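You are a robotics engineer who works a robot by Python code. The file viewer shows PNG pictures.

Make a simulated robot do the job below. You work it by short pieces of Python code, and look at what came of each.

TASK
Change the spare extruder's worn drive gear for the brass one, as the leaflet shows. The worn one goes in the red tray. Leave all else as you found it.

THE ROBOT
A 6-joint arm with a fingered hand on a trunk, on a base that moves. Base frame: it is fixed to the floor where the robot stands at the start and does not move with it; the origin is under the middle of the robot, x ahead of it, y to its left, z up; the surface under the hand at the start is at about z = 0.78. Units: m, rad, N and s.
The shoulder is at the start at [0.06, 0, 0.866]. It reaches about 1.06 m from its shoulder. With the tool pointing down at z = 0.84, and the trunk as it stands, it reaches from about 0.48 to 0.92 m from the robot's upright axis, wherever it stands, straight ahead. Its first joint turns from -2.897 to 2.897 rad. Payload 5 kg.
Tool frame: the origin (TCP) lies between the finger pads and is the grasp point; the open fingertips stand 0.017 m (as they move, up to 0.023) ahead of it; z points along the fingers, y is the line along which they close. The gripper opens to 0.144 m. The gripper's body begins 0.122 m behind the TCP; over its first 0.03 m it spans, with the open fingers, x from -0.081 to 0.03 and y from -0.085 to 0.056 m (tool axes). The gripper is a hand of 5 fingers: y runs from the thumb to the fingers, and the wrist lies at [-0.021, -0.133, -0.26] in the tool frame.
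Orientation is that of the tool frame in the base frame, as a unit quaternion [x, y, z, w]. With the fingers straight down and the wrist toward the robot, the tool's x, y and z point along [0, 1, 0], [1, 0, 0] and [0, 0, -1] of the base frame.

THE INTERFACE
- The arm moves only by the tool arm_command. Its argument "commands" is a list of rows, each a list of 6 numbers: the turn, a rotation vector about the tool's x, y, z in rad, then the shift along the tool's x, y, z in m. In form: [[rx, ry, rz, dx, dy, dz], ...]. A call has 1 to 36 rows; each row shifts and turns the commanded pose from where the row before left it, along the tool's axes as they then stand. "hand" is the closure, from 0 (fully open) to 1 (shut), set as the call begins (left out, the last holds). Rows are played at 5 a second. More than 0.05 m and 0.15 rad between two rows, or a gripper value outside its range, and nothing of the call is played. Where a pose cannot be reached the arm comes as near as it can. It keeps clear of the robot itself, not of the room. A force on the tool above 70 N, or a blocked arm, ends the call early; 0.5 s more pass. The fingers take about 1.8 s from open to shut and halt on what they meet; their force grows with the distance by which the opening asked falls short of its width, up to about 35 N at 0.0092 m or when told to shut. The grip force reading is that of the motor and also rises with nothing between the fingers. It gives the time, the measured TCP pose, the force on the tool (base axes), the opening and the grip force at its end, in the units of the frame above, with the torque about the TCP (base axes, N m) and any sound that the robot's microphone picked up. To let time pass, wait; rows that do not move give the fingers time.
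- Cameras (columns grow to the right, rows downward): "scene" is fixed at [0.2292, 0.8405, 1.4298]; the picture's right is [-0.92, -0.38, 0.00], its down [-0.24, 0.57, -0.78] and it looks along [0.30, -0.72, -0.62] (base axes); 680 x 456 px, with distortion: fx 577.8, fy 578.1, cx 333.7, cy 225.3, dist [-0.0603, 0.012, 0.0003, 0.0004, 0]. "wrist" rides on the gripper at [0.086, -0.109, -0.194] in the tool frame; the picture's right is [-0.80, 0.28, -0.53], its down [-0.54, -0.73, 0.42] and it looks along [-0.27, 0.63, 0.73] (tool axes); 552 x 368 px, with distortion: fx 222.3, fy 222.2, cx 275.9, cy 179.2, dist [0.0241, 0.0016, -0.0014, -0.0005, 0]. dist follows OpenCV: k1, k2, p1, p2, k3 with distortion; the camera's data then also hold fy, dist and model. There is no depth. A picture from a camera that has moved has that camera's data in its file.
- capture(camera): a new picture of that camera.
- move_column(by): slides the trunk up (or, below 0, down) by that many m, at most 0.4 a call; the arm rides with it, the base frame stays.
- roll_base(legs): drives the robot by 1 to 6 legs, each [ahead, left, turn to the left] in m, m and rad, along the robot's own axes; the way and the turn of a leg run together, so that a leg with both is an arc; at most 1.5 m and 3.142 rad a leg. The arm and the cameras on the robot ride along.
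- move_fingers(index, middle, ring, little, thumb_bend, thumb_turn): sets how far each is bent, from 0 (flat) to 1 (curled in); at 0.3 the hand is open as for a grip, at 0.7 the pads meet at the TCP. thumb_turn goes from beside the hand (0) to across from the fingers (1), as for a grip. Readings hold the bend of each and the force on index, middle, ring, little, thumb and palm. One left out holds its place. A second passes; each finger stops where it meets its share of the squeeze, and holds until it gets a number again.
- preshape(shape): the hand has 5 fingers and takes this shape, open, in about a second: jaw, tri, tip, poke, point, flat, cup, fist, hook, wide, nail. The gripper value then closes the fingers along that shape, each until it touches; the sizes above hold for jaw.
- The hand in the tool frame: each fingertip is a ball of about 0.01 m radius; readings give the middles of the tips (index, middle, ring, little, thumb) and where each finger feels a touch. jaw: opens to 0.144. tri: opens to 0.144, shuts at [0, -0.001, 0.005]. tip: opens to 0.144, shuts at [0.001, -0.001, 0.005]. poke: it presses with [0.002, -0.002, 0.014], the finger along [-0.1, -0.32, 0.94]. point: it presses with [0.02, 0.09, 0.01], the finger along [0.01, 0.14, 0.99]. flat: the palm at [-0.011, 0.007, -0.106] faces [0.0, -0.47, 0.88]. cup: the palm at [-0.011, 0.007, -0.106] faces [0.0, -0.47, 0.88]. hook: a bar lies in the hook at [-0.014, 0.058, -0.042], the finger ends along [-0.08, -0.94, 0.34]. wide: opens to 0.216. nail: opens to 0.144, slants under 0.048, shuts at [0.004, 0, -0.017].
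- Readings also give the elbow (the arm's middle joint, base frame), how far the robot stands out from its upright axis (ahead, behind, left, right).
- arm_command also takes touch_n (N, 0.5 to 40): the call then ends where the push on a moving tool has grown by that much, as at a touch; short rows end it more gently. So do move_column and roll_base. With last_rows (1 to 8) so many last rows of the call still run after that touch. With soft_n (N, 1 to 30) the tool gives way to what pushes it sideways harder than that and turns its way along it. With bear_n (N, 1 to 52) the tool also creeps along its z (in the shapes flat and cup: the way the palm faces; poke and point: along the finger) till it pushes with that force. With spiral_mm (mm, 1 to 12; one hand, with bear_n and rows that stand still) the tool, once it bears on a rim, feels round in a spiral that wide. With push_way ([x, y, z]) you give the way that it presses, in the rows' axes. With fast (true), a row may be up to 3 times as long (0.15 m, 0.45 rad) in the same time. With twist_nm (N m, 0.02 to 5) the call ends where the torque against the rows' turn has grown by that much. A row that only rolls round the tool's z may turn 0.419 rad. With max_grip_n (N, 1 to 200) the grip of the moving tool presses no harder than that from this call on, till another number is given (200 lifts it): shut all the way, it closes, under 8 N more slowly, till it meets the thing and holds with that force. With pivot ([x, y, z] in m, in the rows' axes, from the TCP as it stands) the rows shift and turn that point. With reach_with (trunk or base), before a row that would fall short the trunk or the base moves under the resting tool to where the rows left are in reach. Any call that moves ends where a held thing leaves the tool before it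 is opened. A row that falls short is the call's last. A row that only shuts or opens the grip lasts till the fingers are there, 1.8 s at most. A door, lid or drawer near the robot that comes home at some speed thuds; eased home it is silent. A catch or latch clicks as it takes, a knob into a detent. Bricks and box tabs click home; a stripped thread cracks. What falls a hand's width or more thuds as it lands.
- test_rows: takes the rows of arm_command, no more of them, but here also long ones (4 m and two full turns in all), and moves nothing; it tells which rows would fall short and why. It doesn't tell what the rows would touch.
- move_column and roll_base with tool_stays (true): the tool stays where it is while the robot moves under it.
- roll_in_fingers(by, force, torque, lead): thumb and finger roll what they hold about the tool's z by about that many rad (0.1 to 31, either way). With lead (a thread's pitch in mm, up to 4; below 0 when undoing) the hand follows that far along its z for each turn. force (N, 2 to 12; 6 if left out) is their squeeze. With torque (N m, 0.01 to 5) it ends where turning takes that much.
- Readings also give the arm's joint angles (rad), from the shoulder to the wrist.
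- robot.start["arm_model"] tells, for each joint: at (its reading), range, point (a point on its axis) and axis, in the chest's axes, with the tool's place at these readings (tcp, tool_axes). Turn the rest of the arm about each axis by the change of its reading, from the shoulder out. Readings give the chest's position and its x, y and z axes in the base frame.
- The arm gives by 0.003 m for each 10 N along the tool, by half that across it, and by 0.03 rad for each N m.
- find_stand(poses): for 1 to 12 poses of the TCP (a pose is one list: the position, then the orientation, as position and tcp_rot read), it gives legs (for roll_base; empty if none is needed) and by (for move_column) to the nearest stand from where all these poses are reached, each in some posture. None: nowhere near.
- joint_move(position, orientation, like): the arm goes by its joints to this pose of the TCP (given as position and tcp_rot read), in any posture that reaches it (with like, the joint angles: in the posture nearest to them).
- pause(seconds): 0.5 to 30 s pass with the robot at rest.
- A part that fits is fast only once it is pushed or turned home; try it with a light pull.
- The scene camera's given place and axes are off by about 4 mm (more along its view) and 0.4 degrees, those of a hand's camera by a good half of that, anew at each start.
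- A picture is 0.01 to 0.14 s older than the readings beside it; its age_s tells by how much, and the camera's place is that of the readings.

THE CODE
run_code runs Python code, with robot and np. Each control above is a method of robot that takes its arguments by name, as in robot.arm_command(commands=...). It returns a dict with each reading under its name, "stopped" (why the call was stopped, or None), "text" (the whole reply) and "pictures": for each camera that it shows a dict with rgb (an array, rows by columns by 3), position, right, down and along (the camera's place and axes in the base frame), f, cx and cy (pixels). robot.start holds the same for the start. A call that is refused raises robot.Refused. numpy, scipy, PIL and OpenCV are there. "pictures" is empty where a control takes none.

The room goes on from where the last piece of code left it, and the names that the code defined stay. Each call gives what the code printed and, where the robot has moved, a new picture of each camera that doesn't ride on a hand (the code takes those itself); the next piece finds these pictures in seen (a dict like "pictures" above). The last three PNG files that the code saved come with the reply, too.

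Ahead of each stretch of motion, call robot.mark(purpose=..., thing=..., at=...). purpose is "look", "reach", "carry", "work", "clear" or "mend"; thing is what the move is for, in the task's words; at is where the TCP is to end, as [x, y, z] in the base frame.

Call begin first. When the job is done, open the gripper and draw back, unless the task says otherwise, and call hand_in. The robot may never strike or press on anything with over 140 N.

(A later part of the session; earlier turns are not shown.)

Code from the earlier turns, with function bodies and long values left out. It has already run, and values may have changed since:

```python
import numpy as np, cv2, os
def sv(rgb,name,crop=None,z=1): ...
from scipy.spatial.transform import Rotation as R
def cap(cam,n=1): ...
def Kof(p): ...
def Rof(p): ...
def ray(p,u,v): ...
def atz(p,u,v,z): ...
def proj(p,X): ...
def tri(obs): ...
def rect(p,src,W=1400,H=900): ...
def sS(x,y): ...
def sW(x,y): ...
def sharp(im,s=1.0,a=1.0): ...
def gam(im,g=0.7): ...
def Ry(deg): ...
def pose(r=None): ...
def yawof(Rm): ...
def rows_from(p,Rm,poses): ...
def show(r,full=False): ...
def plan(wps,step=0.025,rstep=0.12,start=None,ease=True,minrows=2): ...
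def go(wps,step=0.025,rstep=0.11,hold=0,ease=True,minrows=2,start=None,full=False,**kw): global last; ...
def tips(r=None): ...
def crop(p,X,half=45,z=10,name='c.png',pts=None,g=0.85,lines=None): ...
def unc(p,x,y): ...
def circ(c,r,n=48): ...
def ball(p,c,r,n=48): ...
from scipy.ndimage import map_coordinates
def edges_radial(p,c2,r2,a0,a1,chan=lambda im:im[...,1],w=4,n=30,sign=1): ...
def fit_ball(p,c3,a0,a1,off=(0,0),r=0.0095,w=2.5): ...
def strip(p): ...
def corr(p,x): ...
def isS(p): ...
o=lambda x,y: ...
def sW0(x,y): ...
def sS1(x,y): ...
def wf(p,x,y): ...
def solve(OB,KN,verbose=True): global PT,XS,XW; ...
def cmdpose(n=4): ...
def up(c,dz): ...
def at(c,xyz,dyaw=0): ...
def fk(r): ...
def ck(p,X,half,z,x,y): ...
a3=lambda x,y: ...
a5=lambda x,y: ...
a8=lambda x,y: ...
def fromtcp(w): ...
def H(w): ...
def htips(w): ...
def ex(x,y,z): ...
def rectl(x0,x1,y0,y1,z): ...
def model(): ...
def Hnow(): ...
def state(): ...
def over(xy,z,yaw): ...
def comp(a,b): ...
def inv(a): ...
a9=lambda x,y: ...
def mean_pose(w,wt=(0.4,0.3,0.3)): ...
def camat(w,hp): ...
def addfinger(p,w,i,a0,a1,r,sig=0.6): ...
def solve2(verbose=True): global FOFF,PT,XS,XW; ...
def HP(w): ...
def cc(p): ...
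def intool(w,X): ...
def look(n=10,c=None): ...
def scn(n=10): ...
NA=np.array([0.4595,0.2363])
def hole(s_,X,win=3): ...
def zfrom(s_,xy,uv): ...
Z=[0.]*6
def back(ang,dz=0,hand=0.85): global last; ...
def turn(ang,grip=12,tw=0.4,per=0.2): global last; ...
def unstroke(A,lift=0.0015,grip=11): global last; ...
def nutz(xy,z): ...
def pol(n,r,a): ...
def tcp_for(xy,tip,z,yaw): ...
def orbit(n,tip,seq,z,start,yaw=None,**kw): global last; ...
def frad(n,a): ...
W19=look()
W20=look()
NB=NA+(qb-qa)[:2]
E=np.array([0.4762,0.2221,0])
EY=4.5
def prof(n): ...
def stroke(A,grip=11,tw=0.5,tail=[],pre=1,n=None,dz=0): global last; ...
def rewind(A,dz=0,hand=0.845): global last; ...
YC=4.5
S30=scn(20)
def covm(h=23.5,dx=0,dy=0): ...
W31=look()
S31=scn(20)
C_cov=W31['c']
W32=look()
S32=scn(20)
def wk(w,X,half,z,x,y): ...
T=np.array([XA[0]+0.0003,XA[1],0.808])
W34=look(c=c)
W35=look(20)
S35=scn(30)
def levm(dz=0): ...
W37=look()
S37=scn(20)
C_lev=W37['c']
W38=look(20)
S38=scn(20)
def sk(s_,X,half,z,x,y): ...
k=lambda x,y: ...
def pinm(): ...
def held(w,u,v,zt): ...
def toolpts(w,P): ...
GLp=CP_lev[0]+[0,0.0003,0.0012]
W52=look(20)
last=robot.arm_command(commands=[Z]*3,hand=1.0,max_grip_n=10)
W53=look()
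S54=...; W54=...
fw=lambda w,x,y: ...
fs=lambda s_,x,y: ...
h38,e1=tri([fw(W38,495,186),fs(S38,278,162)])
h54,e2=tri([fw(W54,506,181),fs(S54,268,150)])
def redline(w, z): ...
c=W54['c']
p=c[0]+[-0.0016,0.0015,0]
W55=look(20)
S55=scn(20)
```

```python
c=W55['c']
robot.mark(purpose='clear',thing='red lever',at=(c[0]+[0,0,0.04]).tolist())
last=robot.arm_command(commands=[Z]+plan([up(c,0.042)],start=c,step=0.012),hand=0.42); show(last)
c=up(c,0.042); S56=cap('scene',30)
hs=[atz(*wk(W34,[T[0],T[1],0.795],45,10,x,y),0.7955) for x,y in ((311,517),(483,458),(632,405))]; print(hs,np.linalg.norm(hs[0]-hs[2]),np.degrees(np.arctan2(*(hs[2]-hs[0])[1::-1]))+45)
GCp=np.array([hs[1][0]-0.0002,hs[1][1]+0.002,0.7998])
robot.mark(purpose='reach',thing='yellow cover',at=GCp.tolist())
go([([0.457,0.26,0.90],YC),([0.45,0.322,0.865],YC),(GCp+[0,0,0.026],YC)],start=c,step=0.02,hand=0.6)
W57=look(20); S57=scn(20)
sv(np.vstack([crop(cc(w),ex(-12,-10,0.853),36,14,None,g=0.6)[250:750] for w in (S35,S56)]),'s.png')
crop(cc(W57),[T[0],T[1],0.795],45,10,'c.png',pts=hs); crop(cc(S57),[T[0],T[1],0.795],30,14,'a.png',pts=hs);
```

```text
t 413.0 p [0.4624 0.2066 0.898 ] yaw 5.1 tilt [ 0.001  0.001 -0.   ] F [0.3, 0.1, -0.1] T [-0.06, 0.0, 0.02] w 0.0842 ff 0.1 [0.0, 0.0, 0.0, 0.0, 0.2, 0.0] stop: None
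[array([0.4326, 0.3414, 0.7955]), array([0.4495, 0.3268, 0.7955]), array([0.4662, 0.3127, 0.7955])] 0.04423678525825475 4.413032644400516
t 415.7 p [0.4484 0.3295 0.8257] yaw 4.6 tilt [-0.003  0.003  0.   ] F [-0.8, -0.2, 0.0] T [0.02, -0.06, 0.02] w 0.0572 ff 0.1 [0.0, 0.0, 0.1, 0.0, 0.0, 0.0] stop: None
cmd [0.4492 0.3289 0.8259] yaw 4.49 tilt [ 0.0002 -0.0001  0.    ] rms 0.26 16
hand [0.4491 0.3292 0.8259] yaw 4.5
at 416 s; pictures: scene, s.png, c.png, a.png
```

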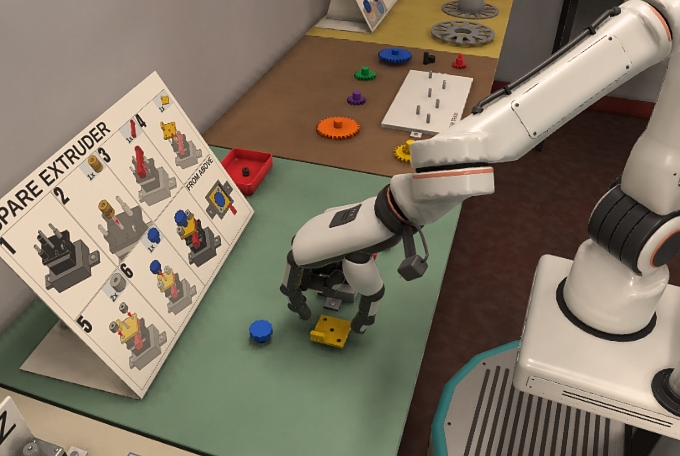

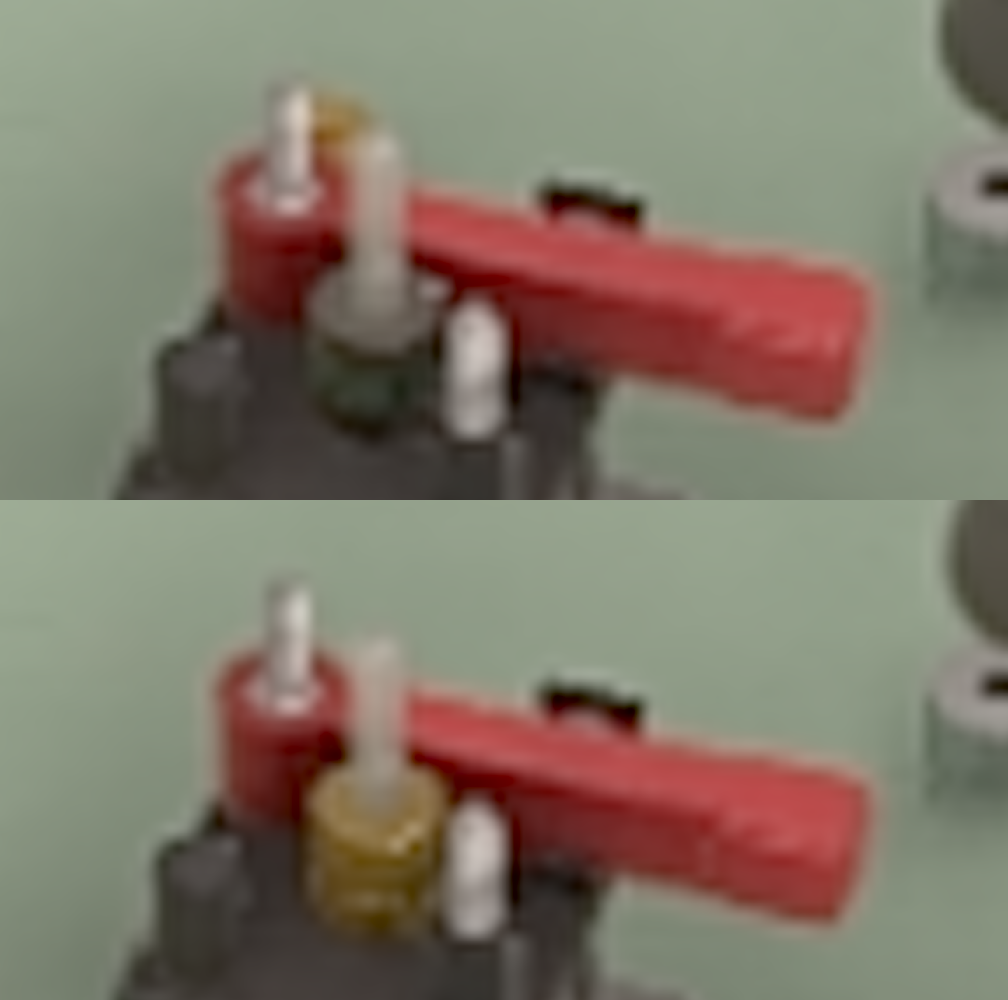

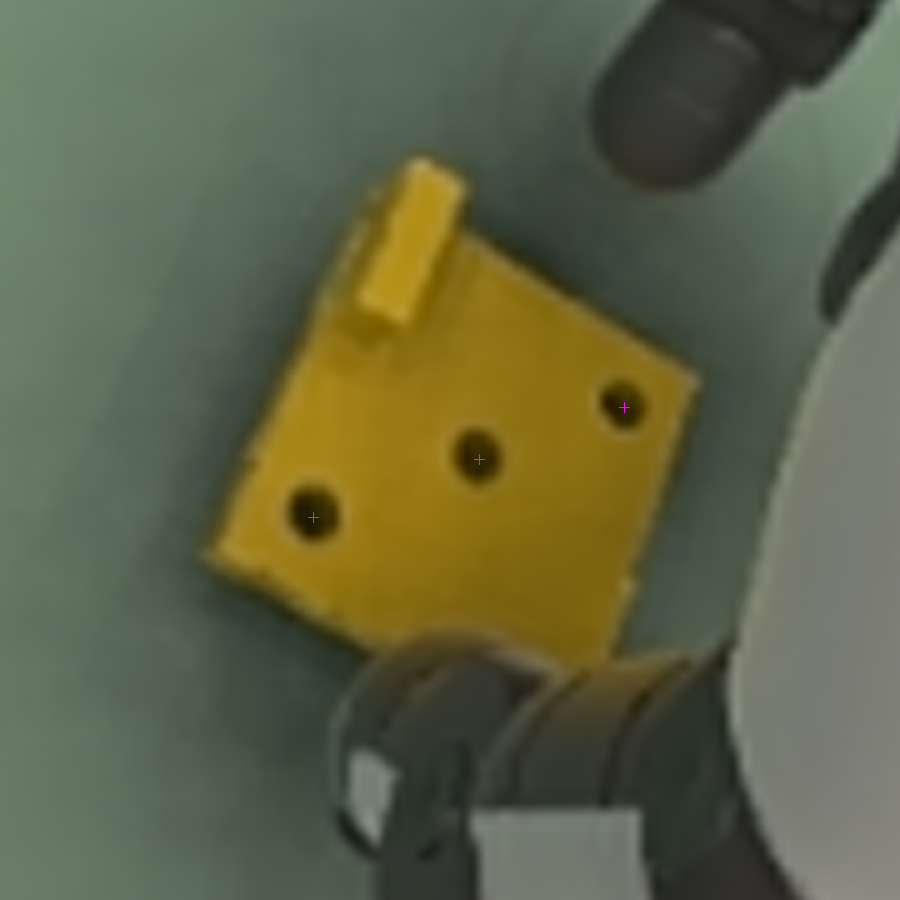

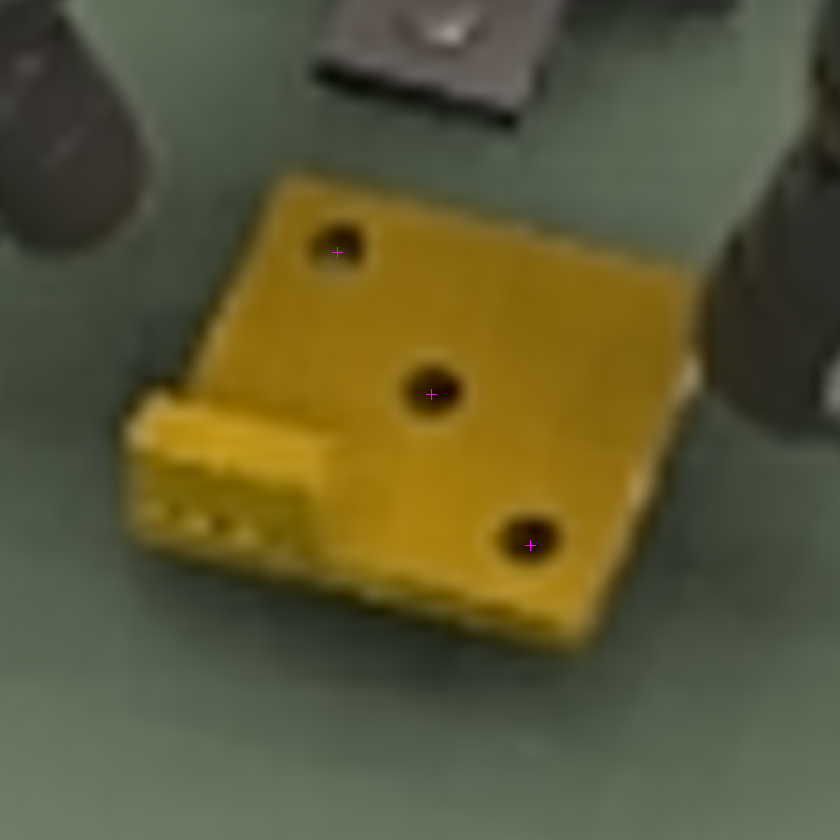

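```python
c=W57['c']; GCp=np.array([0.4494,0.3292,0.7998])
go([(GCp,YC)],start=c,step=0.006,touch_n=3); print(last.get('touch'))
last=robot.arm_command(commands=[Z]*3,hand=1.0,max_grip_n=10); show(last); print(last['fingertips'],last.get('touch'),last.get('mean force'))
W58=look(); c=W58['c']; crop(cc(W58),[T[0],T[1],0.795],45,10,'a.png')
if last['finger forces'][0]>5 and last['finger forces'][4]>5 and 0.038<last['width']<0.05:
    robot.mark(purpose='carry',thing='yellow cover',at=C_cov[0].tolist())
    go([(c[0]+[0,0,0.04],YC),([0.46,0.295,0.895],YC),(C_cov[0]+[0,0,0.036],YC),(C_cov[0]+[0,0,0.028],YC)],start=c,step=0.016)
    W59=look(20); S59=scn(20); print(last.get('touch'))
    sv(np.hstack([crop(cc(w),ex(0,0,0.88),40,9,None,g=0.8) for w in (W32,W59)]),'c.png')
    sv(np.hstack([crop(cc(w),ex(0,0,0.875),25,14,None,g=0.7) for w in (S32,S59)]),'s.png')
```

```text
t 417.4 p [0.4488 0.3292 0.7989] yaw 4.6 tilt [-0.003  0.003  0.   ] F [0.1, -0.4, 0.1] T [0.01, 0.0, -0.03] w 0.0572 ff 0.1 [0.0, 0.0, 0.0, 0.1, 0.0, 0.1] stop: None
None
t 418.9 p [0.4487 0.3292 0.799 ] yaw 4.6 tilt [-0.004  0.001  0.   ] F [-0.5, 0.3, -1.1] T [0.01, 0.01, 0.0] w 0.0438 ff 10.1 [9.8, 0.0, 0.1, 0.0, 9.7, 0.0] stop: None
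[[0.0, 0.0301, 0.0049], [-0.0126, -0.005, -0.0757], [-0.0349, -0.0096, -0.0858], [-0.0503, -0.0104, -0.0946], [-0.0002, -0.0346, 0.0047]] [[-0.0001, 0.0228, 0.0054], None, None, None, [0.0004, -0.0249, 0.0037]] [-0.18, 0.15, 0.13]
cmd [0.4493 0.3292 0.7996] yaw 4.51 tilt [ 0.0005  0.0001 -0.    ] rms 0.26 16
hand [0.4495 0.3293 0.7995] yaw 4.5
t 422.4 p [0.4763 0.2249 0.8893] yaw 4.6 tilt [-0.003  0.003  0.   ] F [-0.2, -0.5, 0.5] T [-0.01, -0.02, 0.01] w 0.0442 ff 10.0 [9.9, 0.0, 0.0, 0.1, 9.8, 0.0] stop: None
cmd [0.4767 0.2242 0.8897] yaw 4.52 tilt [-0.0006  0.0001  0.    ] rms 0.25 16
hand [0.4771 0.2247 0.8898] yaw 4.5
[[-0.0002, 0.0229, 0.0044], None, None, None, [0.0003, -0.0253, 0.0041]]
at 422 s; pictures: scene, a.png, c.png, s.png
```

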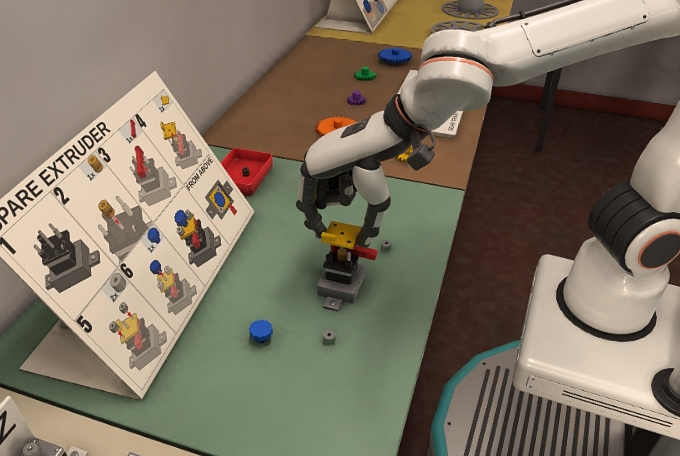

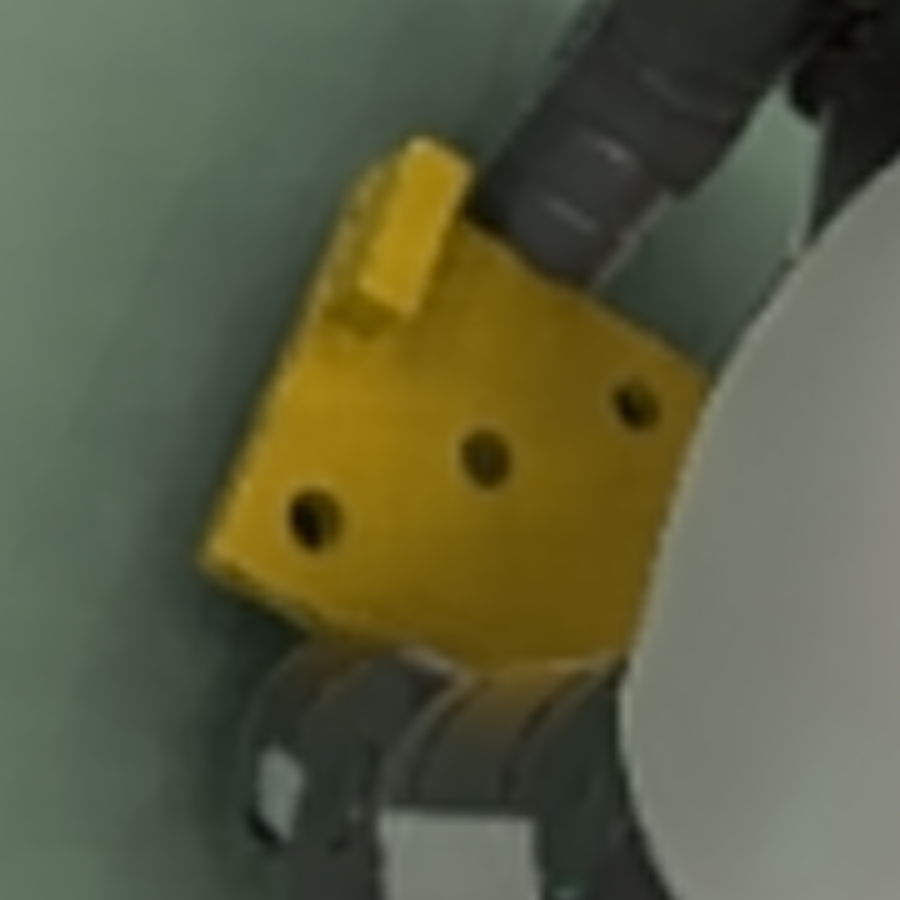

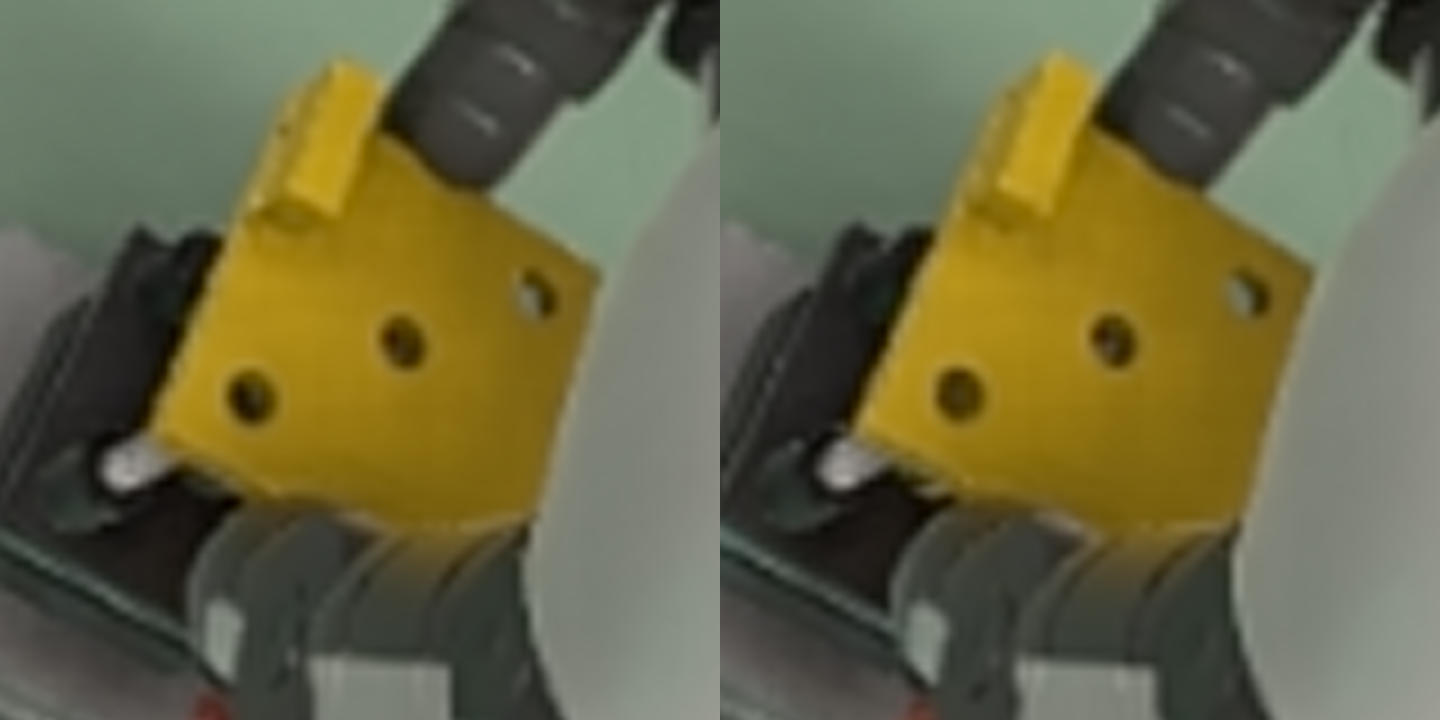

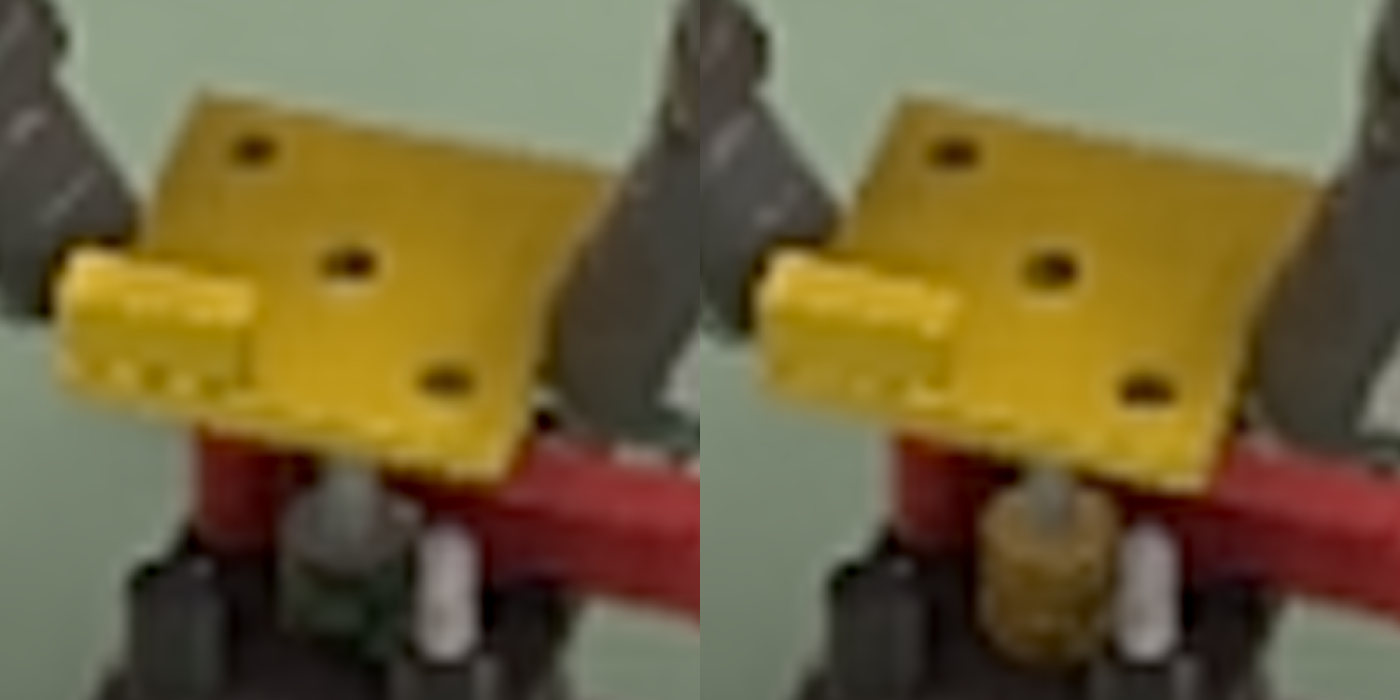

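```python
fw=lambda w,x,y:wk(w,ex(0,0,0.88),40,9,x,y); fs=lambda s_,x,y:wk(s_,ex(0,0,0.875),25,14,x,y)
for w,s_,L in ((W32,S32,[((251,397),(446,382)),((403,342),(350,264)),((535,294),(253,150))]),(W59,S59,[((240,394),(446,390)),((393,340),(351,270)),((526,294),(252,154))])):
    for (a,b),t in zip(L,(NA,E[:2],NB)):
        X,e=tri([fw(w,*a),fs(s_,*b)]); print(X,(X[:2]-t)*1000,np.round(e[0]*1000,2))
```

```text
[0.4607 0.236  0.8876] [ 1.1528 -0.3041] 0.18
[0.4772 0.2221 0.8879] [ 0.9723 -0.0297] 0.38
[0.4938 0.2083 0.888 ] [0.9477 0.4678] 0.22
[0.46   0.2374 0.8877] [0.5082 1.1212] 0.08
[0.4763 0.2235 0.8882] [0.1175 1.4144] 0.18
[0.4932 0.2094 0.888 ] [0.3069 1.5076] 0.24
at 422 s; pictures: none, as the robot has not moved
```

```python
c=W59['c']; p=c[0]+[-0.0001,-0.0012,0]
go([([p[0],p[1],0.885],YC),([p[0],p[1],0.8565],YC)],start=c,step=0.0015,ease=False,touch_n=2.5); print(last.get('touch'),last.get('heard'))
W60=look(20); S60=scn(20)
sv(np.hstack([crop(cc(w),ex(0,0,0.858),40,9,None,g=0.8) for w in (W31,W60)]),'c.png')
sv(np.hstack([crop(cc(w),ex(0,0,0.855),25,14,None,g=0.7) for w in (S31,S60)]),'s.png')
```

```text
t 427.8 p [0.4762 0.2236 0.8588] yaw 4.6 tilt [-0.001  0.001  0.   ] F [-1.4, 0.0, 0.7] T [0.01, -0.02, -0.04] w 0.0411 ff 9.9 [9.9, 0.0, 0.1, 0.1, 10.4, 0.0] stop: stopped in row 23: the force on the tool changed by as much as was asked; the commanded pose now lies on the row's line, as far along as the tool got
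[[0.0002, 0.0235, 0.0061], None, None, None, [-0.0007, -0.0241, 0.0043]] None
cmd [0.4766 0.223  0.8581] yaw 4.47 tilt [ 0.0001  0.0001 -0.    ] rms 0.29 16
hand [0.4765 0.2239 0.8586] yaw 4.5
at 428 s; pictures: scene, c.png, s.png
```

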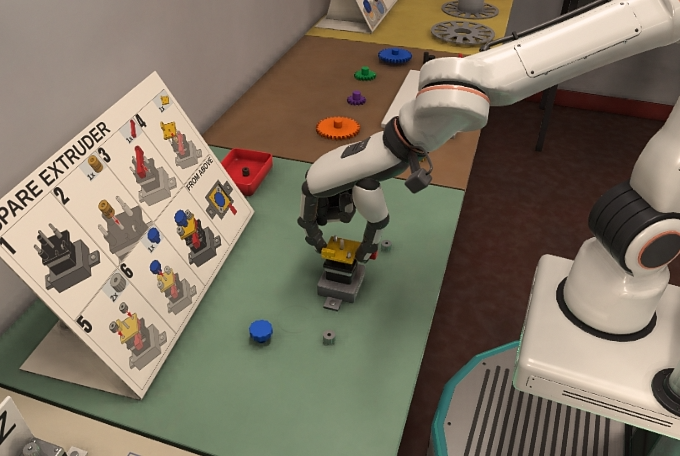

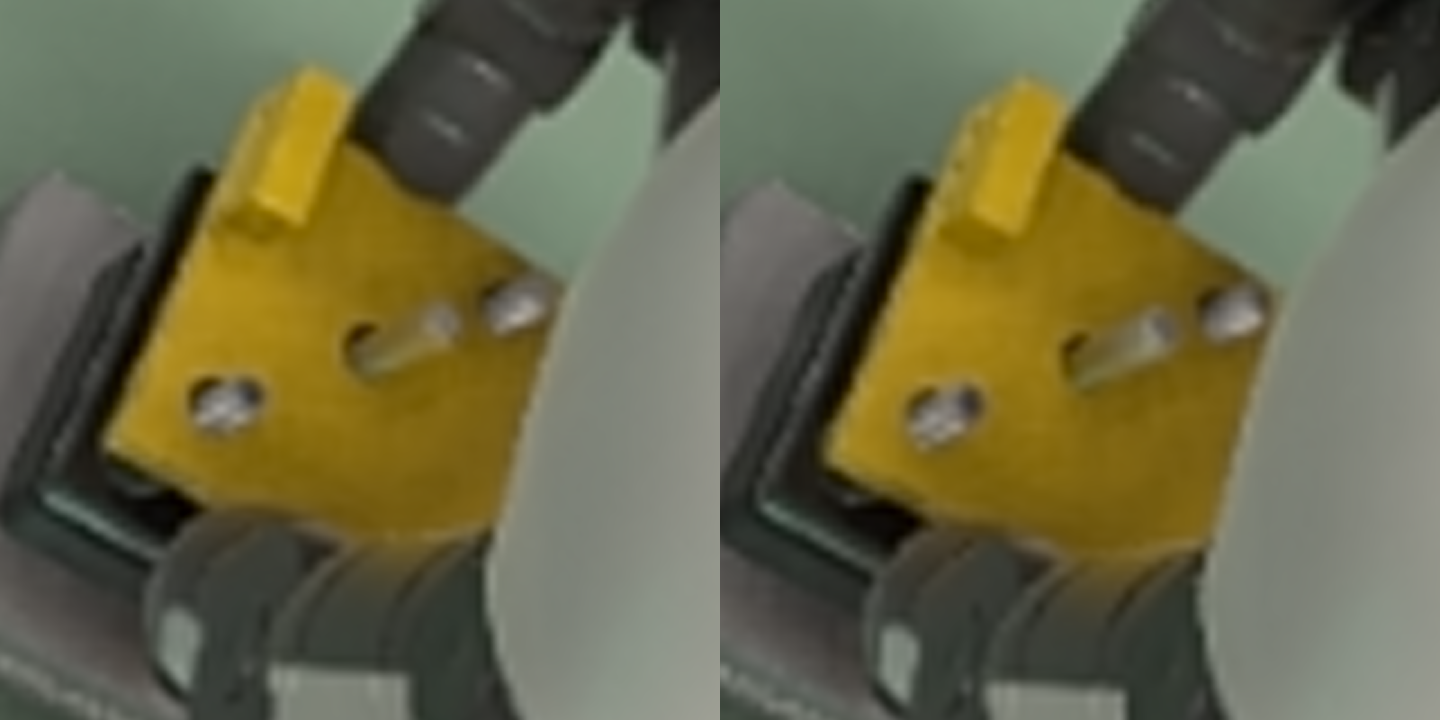

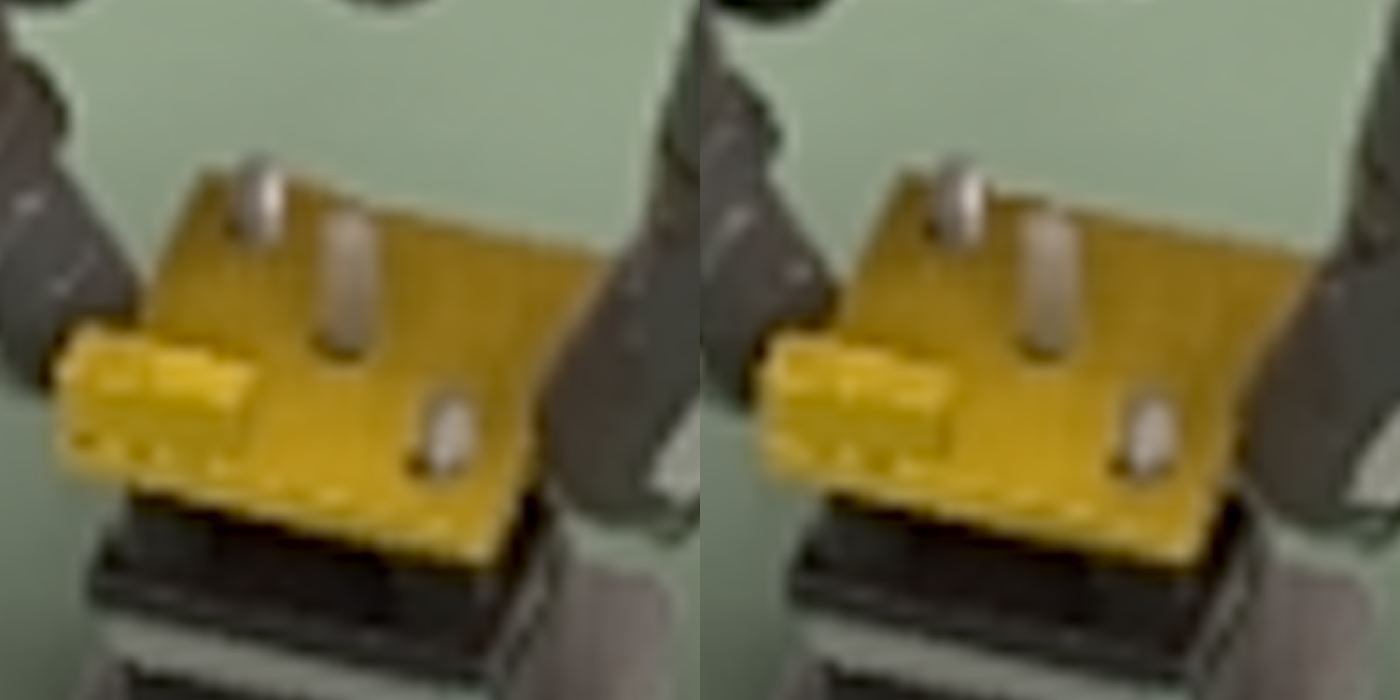

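```python
c=W60['c']
robot.mark(purpose='clear',thing='yellow cover',at=(c[0]+[0,0,0.04]).tolist())
last=robot.arm_command(commands=[Z]+plan([up(c,0.04)],start=c,step=0.012),hand=0.6); show(last)
c=up(c,0.04); S61=cap('scene',20)
def darkest(s_,X,win=5):
    u,v=np.round(proj(cc(s_),X)[0]).astype(int); g=s_['rgb'].mean(2)[v-win:v+win+1,u-win:u+win+1]
    j,i=np.unravel_index(np.argmin(g),g.shape); return atz(cc(s_),u-win+i,v-win+j,X[2])
X0=darkest(S61,[0.4504,0.3337,0.7924],3); qA=atz(cc(S61),*hole(S61,X0),0.7924); q0=atz(cc(S30),*hole(S30,darkest(S30,[0.4504,0.3337,0.7924],3)),0.7924); print(X0,qA,q0)
PAn=np.array([0.4502,0.3338])+(qA-q0)[:2]; print(PAn)
assert np.linalg.norm(PAn-[0.4502,0.3338])<0.005
PC=np.array([0.0007,-0.0002,0]); tg=over(PAn,0.7987,65)
robot.mark(purpose='reach',thing='near thumb nut',at=tg.tolist())
go([([0.468,0.26,0.90],25),([0.452,0.325,0.87],58),(tg+[0,0,0.022],65)],start=c,step=0.02,hand=0.83)
W62=look(20)
crop(cc(W62),[*PAn,0.79],30,14,'c.png',lines=[circ([*PAn,0.7924],.008)])
sv(np.hstack([crop(cc(w),ex(0,0,0.855),25,14,None,g=0.7) for w in (S30,S61)]),'s.png')
```

```text
t 430.2 p [0.4767 0.2227 0.8981] yaw 4.6 tilt [-0.001  0.001  0.   ] F [-0.5, -0.3, 0.1] T [0.0, 0.0, -0.02] w 0.0566 ff 0.0 [0.1, 0.0, 0.0, 0.0, 0.0, 0.0] stop: None
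[0.4506 0.3331 0.7924] [0.4509 0.3335 0.7924] [0.4509 0.3334 0.7924]
[0.4502 0.3338]
t 433.5 p [0.4492 0.3352 0.8193] yaw 64.9 tilt [0. 0. 0.] F [-0.1, 1.1, -0.1] T [-0.03, 0.03, 0.0] w 0.0253 ff 0.2 [0.0, 0.0, 0.0, 0.1, 0.1, 0.0] stop: None
cmd [0.4509 0.3337 0.8206] yaw 65.01 tilt [ 0.0001  0.0003 -0.    ] rms 0.27 16
hand [0.4501 0.3343 0.8202] yaw 65.0
at 433 s; pictures: scene, c.png, s.png
```

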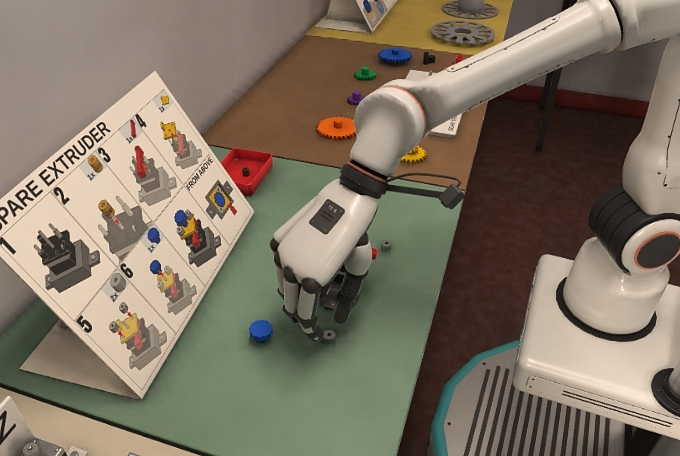

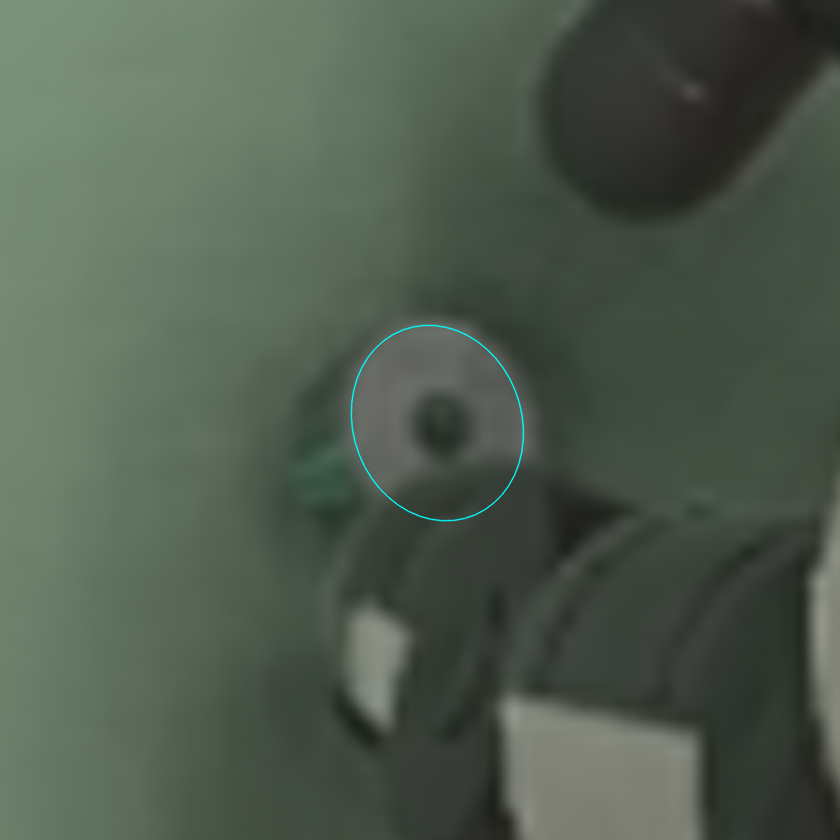

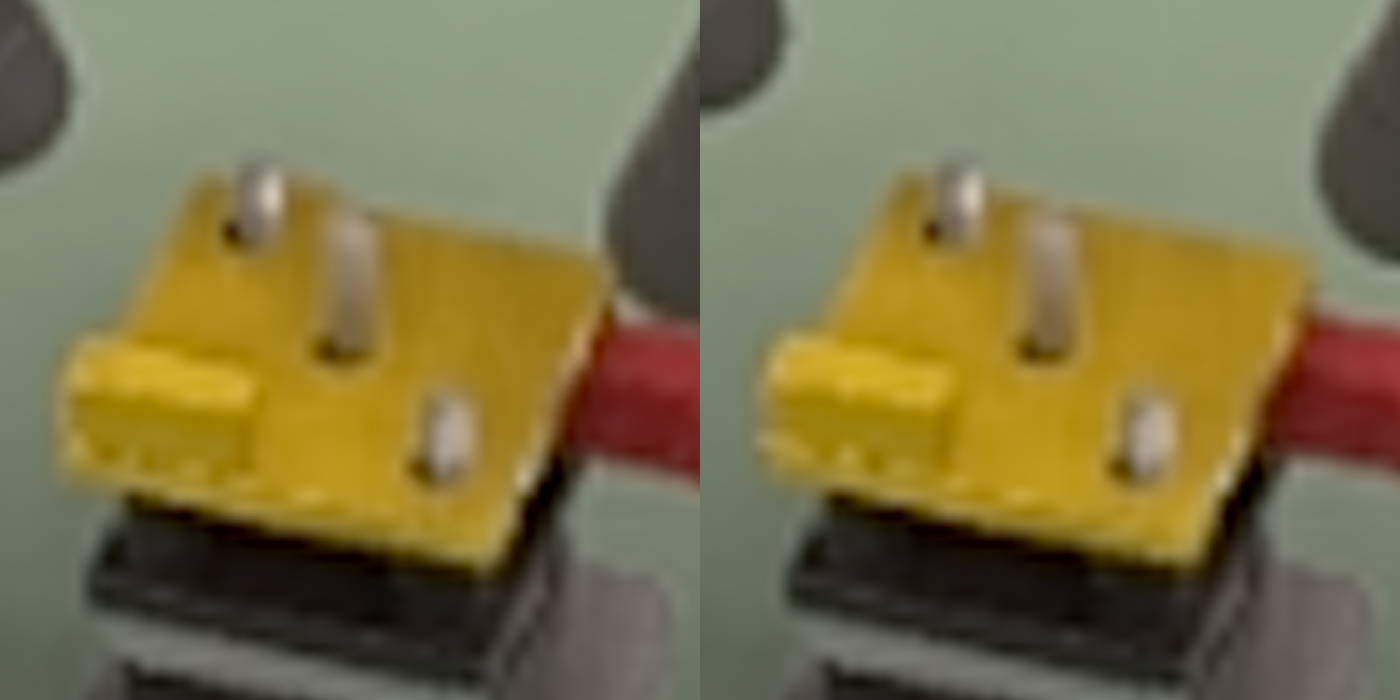

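```python
c=W62['c']; tg=over(PAn+[0.0002,-0.0002],0.7984,65)
go([(tg,65)],start=c,step=0.005,touch_n=3); print(last.get('touch'))
last=robot.arm_command(commands=[Z]*3,hand=1.0,max_grip_n=10); show(last); print(last['fingertips'],last.get('touch'),last.get('mean force'))
W63=look(); c=W63['c']; crop(cc(W63),[*PAn,0.79],25,16,'a.png',g=0.7)
if last['finger forces'][0]>5 and last['finger forces'][4]>5 and 0.007<last['width']<0.017:
    robot.mark(purpose='carry',thing='near thumb nut',at=[*NA,0.879])
    go([(c[0]+[0,0,0.05],67),([0.456,0.285,0.897],80),([*NA,0.902],100),([*NA,0.894],101)],start=c,step=0.018)
    W64=look(20); print(last.get('touch'))
    sv(np.hstack([crop(cc(w),[*NA,0.878],26,13,None,g=0.7) for w in (W20,W64)]),'c.png')
```

```text
t 435.0 p [0.4511 0.3339 0.798 ] yaw 64.8 tilt [-0.002  0.     0.   ] F [0.2, 0.9, 0.1] T [0.03, 0.01, -0.02] w 0.0254 ff 0.1 [0.1, 0.0, 0.0, 0.1, 0.1, 0.1] stop: None
None
t 436.9 p [0.4511 0.3339 0.7985] yaw 64.8 tilt [-0.002  0.     0.   ] F [-0.4, -1.1, 1.0] T [0.01, 0.0, 0.0] w 0.012 ff 10.2 [8.6, 0.1, 0.0, 0.0, 8.5, 0.1] stop: None
[[0.0008, 0.015, 0.006], [-0.0116, -0.0047, -0.0812], [-0.0347, -0.009, -0.0912], [-0.0519, -0.0087, -0.0988], [0.0001, -0.0189, 0.0044]] [[0.0008, 0.0075, 0.006], None, None, None, [0.0012, -0.0086, 0.0064]] [-0.18, 0.24, 0.48]
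cmd [0.451  0.3336 0.7986] yaw 65.00 tilt [-0.0002  0.0001 -0.    ] rms 0.26 16
hand [0.4508 0.3339 0.7984] yaw 65.0
t 440.0 p [0.4606 0.2352 0.8933] yaw 101.0 tilt [0.001 0.006 0.   ] F [-0.1, 0.4, -0.3] T [0.0, -0.02, 0.0] w 0.0119 ff 9.7 [8.2, 0.0, 0.0, 0.1, 7.8, 0.0] stop: None
cmd [0.4596 0.2362 0.894 ] yaw 101.01 tilt [0.0001 0.0001 0.    ] rms 0.26 16
hand [0.4603 0.236  0.8941] yaw 101.0
[[0.001, 0.0068, 0.0063], None, None, None, [0.001, -0.0092, 0.0063]]
at 440 s; pictures: scene, a.png, c.png
```

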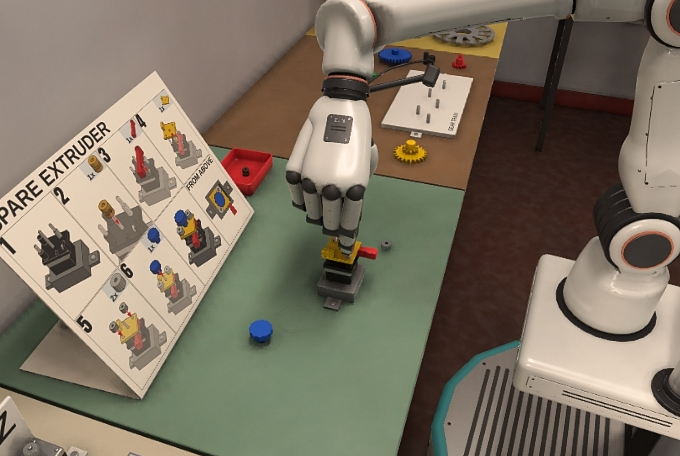

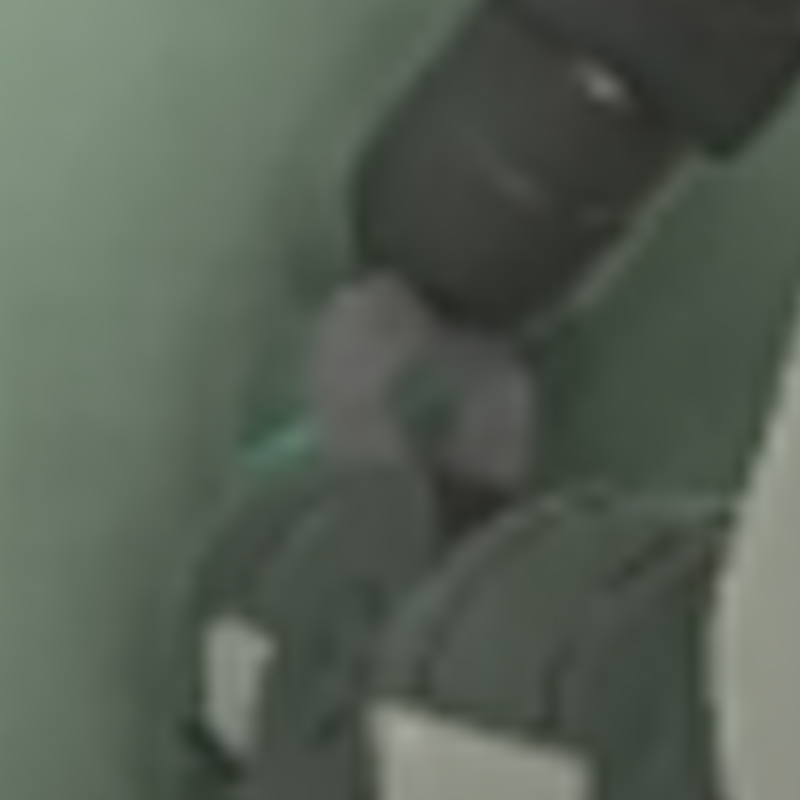

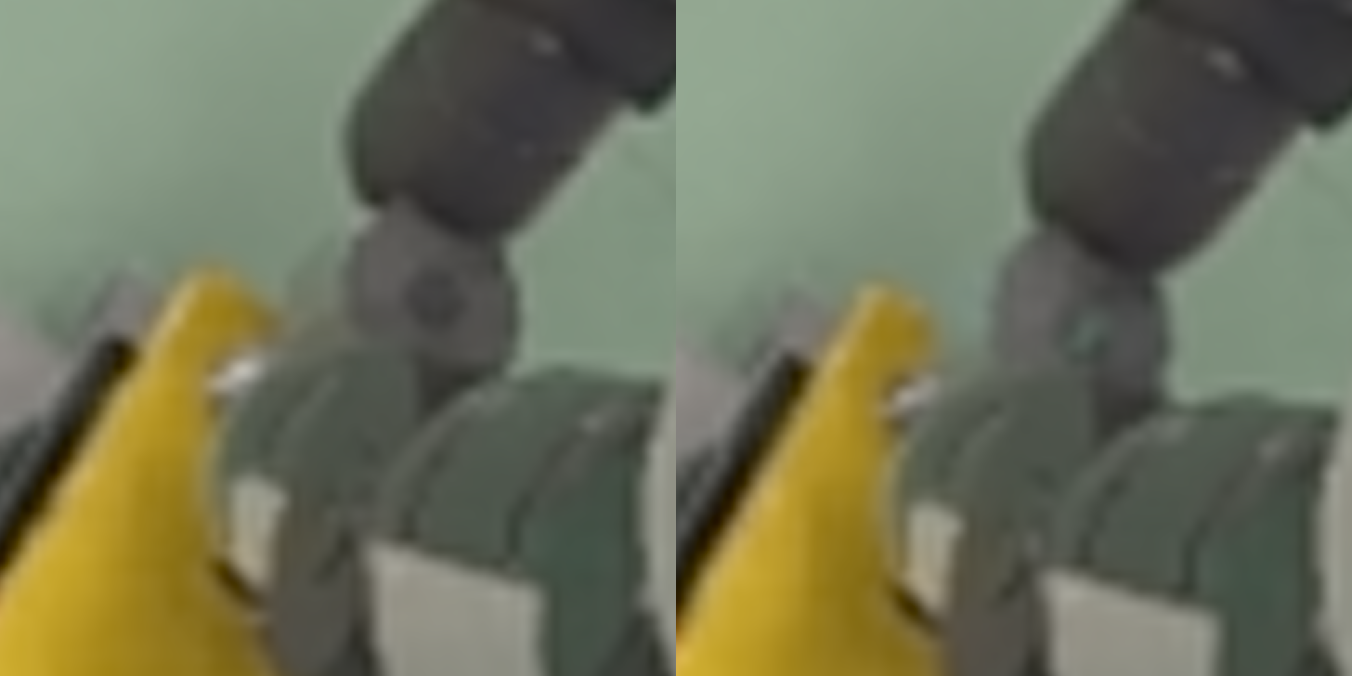

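```python
fw=lambda w,x,y:wk(w,[*NA,0.878],26,13,x,y)
for w,hp,zt,st,co in ((W20,(433,297),0.0042,(236,373),(208,268)),(W64,(411,335),0.0061,(233,393),(200,284))):
    g=held(w,*fw(w,*hp)[1:],zt); X=toolpts(w,g)[0]; s1=atz(*fw(w,*st),0.861); s2=atz(*fw(w,*co),0.8578)
    print(g,X,(X[:2]-NA)*1000,'stud',(s1[:2]-NA)*1000,'corner',(s2[:2]-NA)*1000)
crop(cc(W64),toolpts(W64,g)[0]+[0,0,-.008],20,24,'a.png',g=0.7,lines=[toolpts(W64,circ(g,.0082)),toolpts(W64,circ(g,.0022)),toolpts(W64,circ(g+[0,0,.012],.0082)),circ([*NA,0.8578],.0025),circ([*NA,0.866],.002)]);
```

```text
[-0.0009 -0.0001  0.0042] [0.46   0.2368 0.8918] [0.5064 0.532 ] stud [-1.841  -0.2147] corner [-8.789  7.538]
[-0.0002 -0.0011  0.0061] [0.4606 0.235  0.888 ] [ 1.1137 -1.3444] stud [-1.8617 -1.6044] corner [-9.2459  6.2225]
at 440 s; pictures: a.png
```

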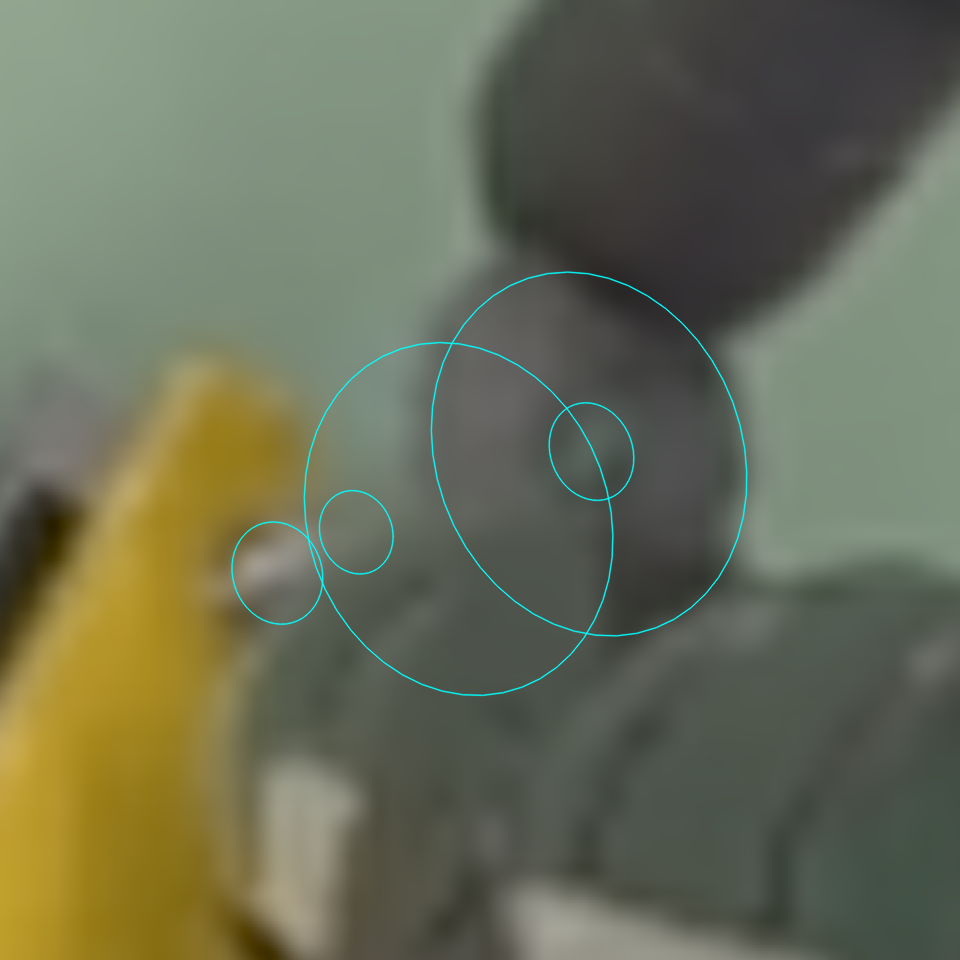

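```python
c=W64['c']; p=c[0]+[-0.0005,0.0004,0]
go([([p[0],p[1],0.890],101),([p[0],p[1],0.876],101)],start=c,step=0.0011,ease=False,touch_n=2.5); print(last.get('touch'),last.get('heard'))
W65=look(20)
sv(np.hstack([crop(cc(w),[*NA,0.872],26,13,None,g=0.7,lines=[circ([*NA,0.8731],.0082)]) for w in (W19,W65)]),'c.png')
```

```text
t 443.4 p [0.4596 0.2374 0.8797] yaw 100.9 tilt [-0.001  0.006  0.   ] F [0.8, 0.2, -0.6] T [-0.01, 0.03, 0.05] w 0.0116 ff 10.1 [7.7, 0.1, 0.0, 0.0, 8.5, 0.0] stop: stopped in row 14: the force on the tool changed by as much as was asked; the commanded pose now lies on the row's line, as far along as the tool got
[[0.001, 0.0079, 0.0061], None, None, None, [0.0015, -0.0089, 0.006]] None
cmd [0.4592 0.2366 0.8806] yaw 100.98 tilt [0.0001 0.0004 0.    ] rms 0.27 16
hand [0.4591 0.2365 0.8801] yaw 100.9
at 443 s; pictures: scene, c.png
```

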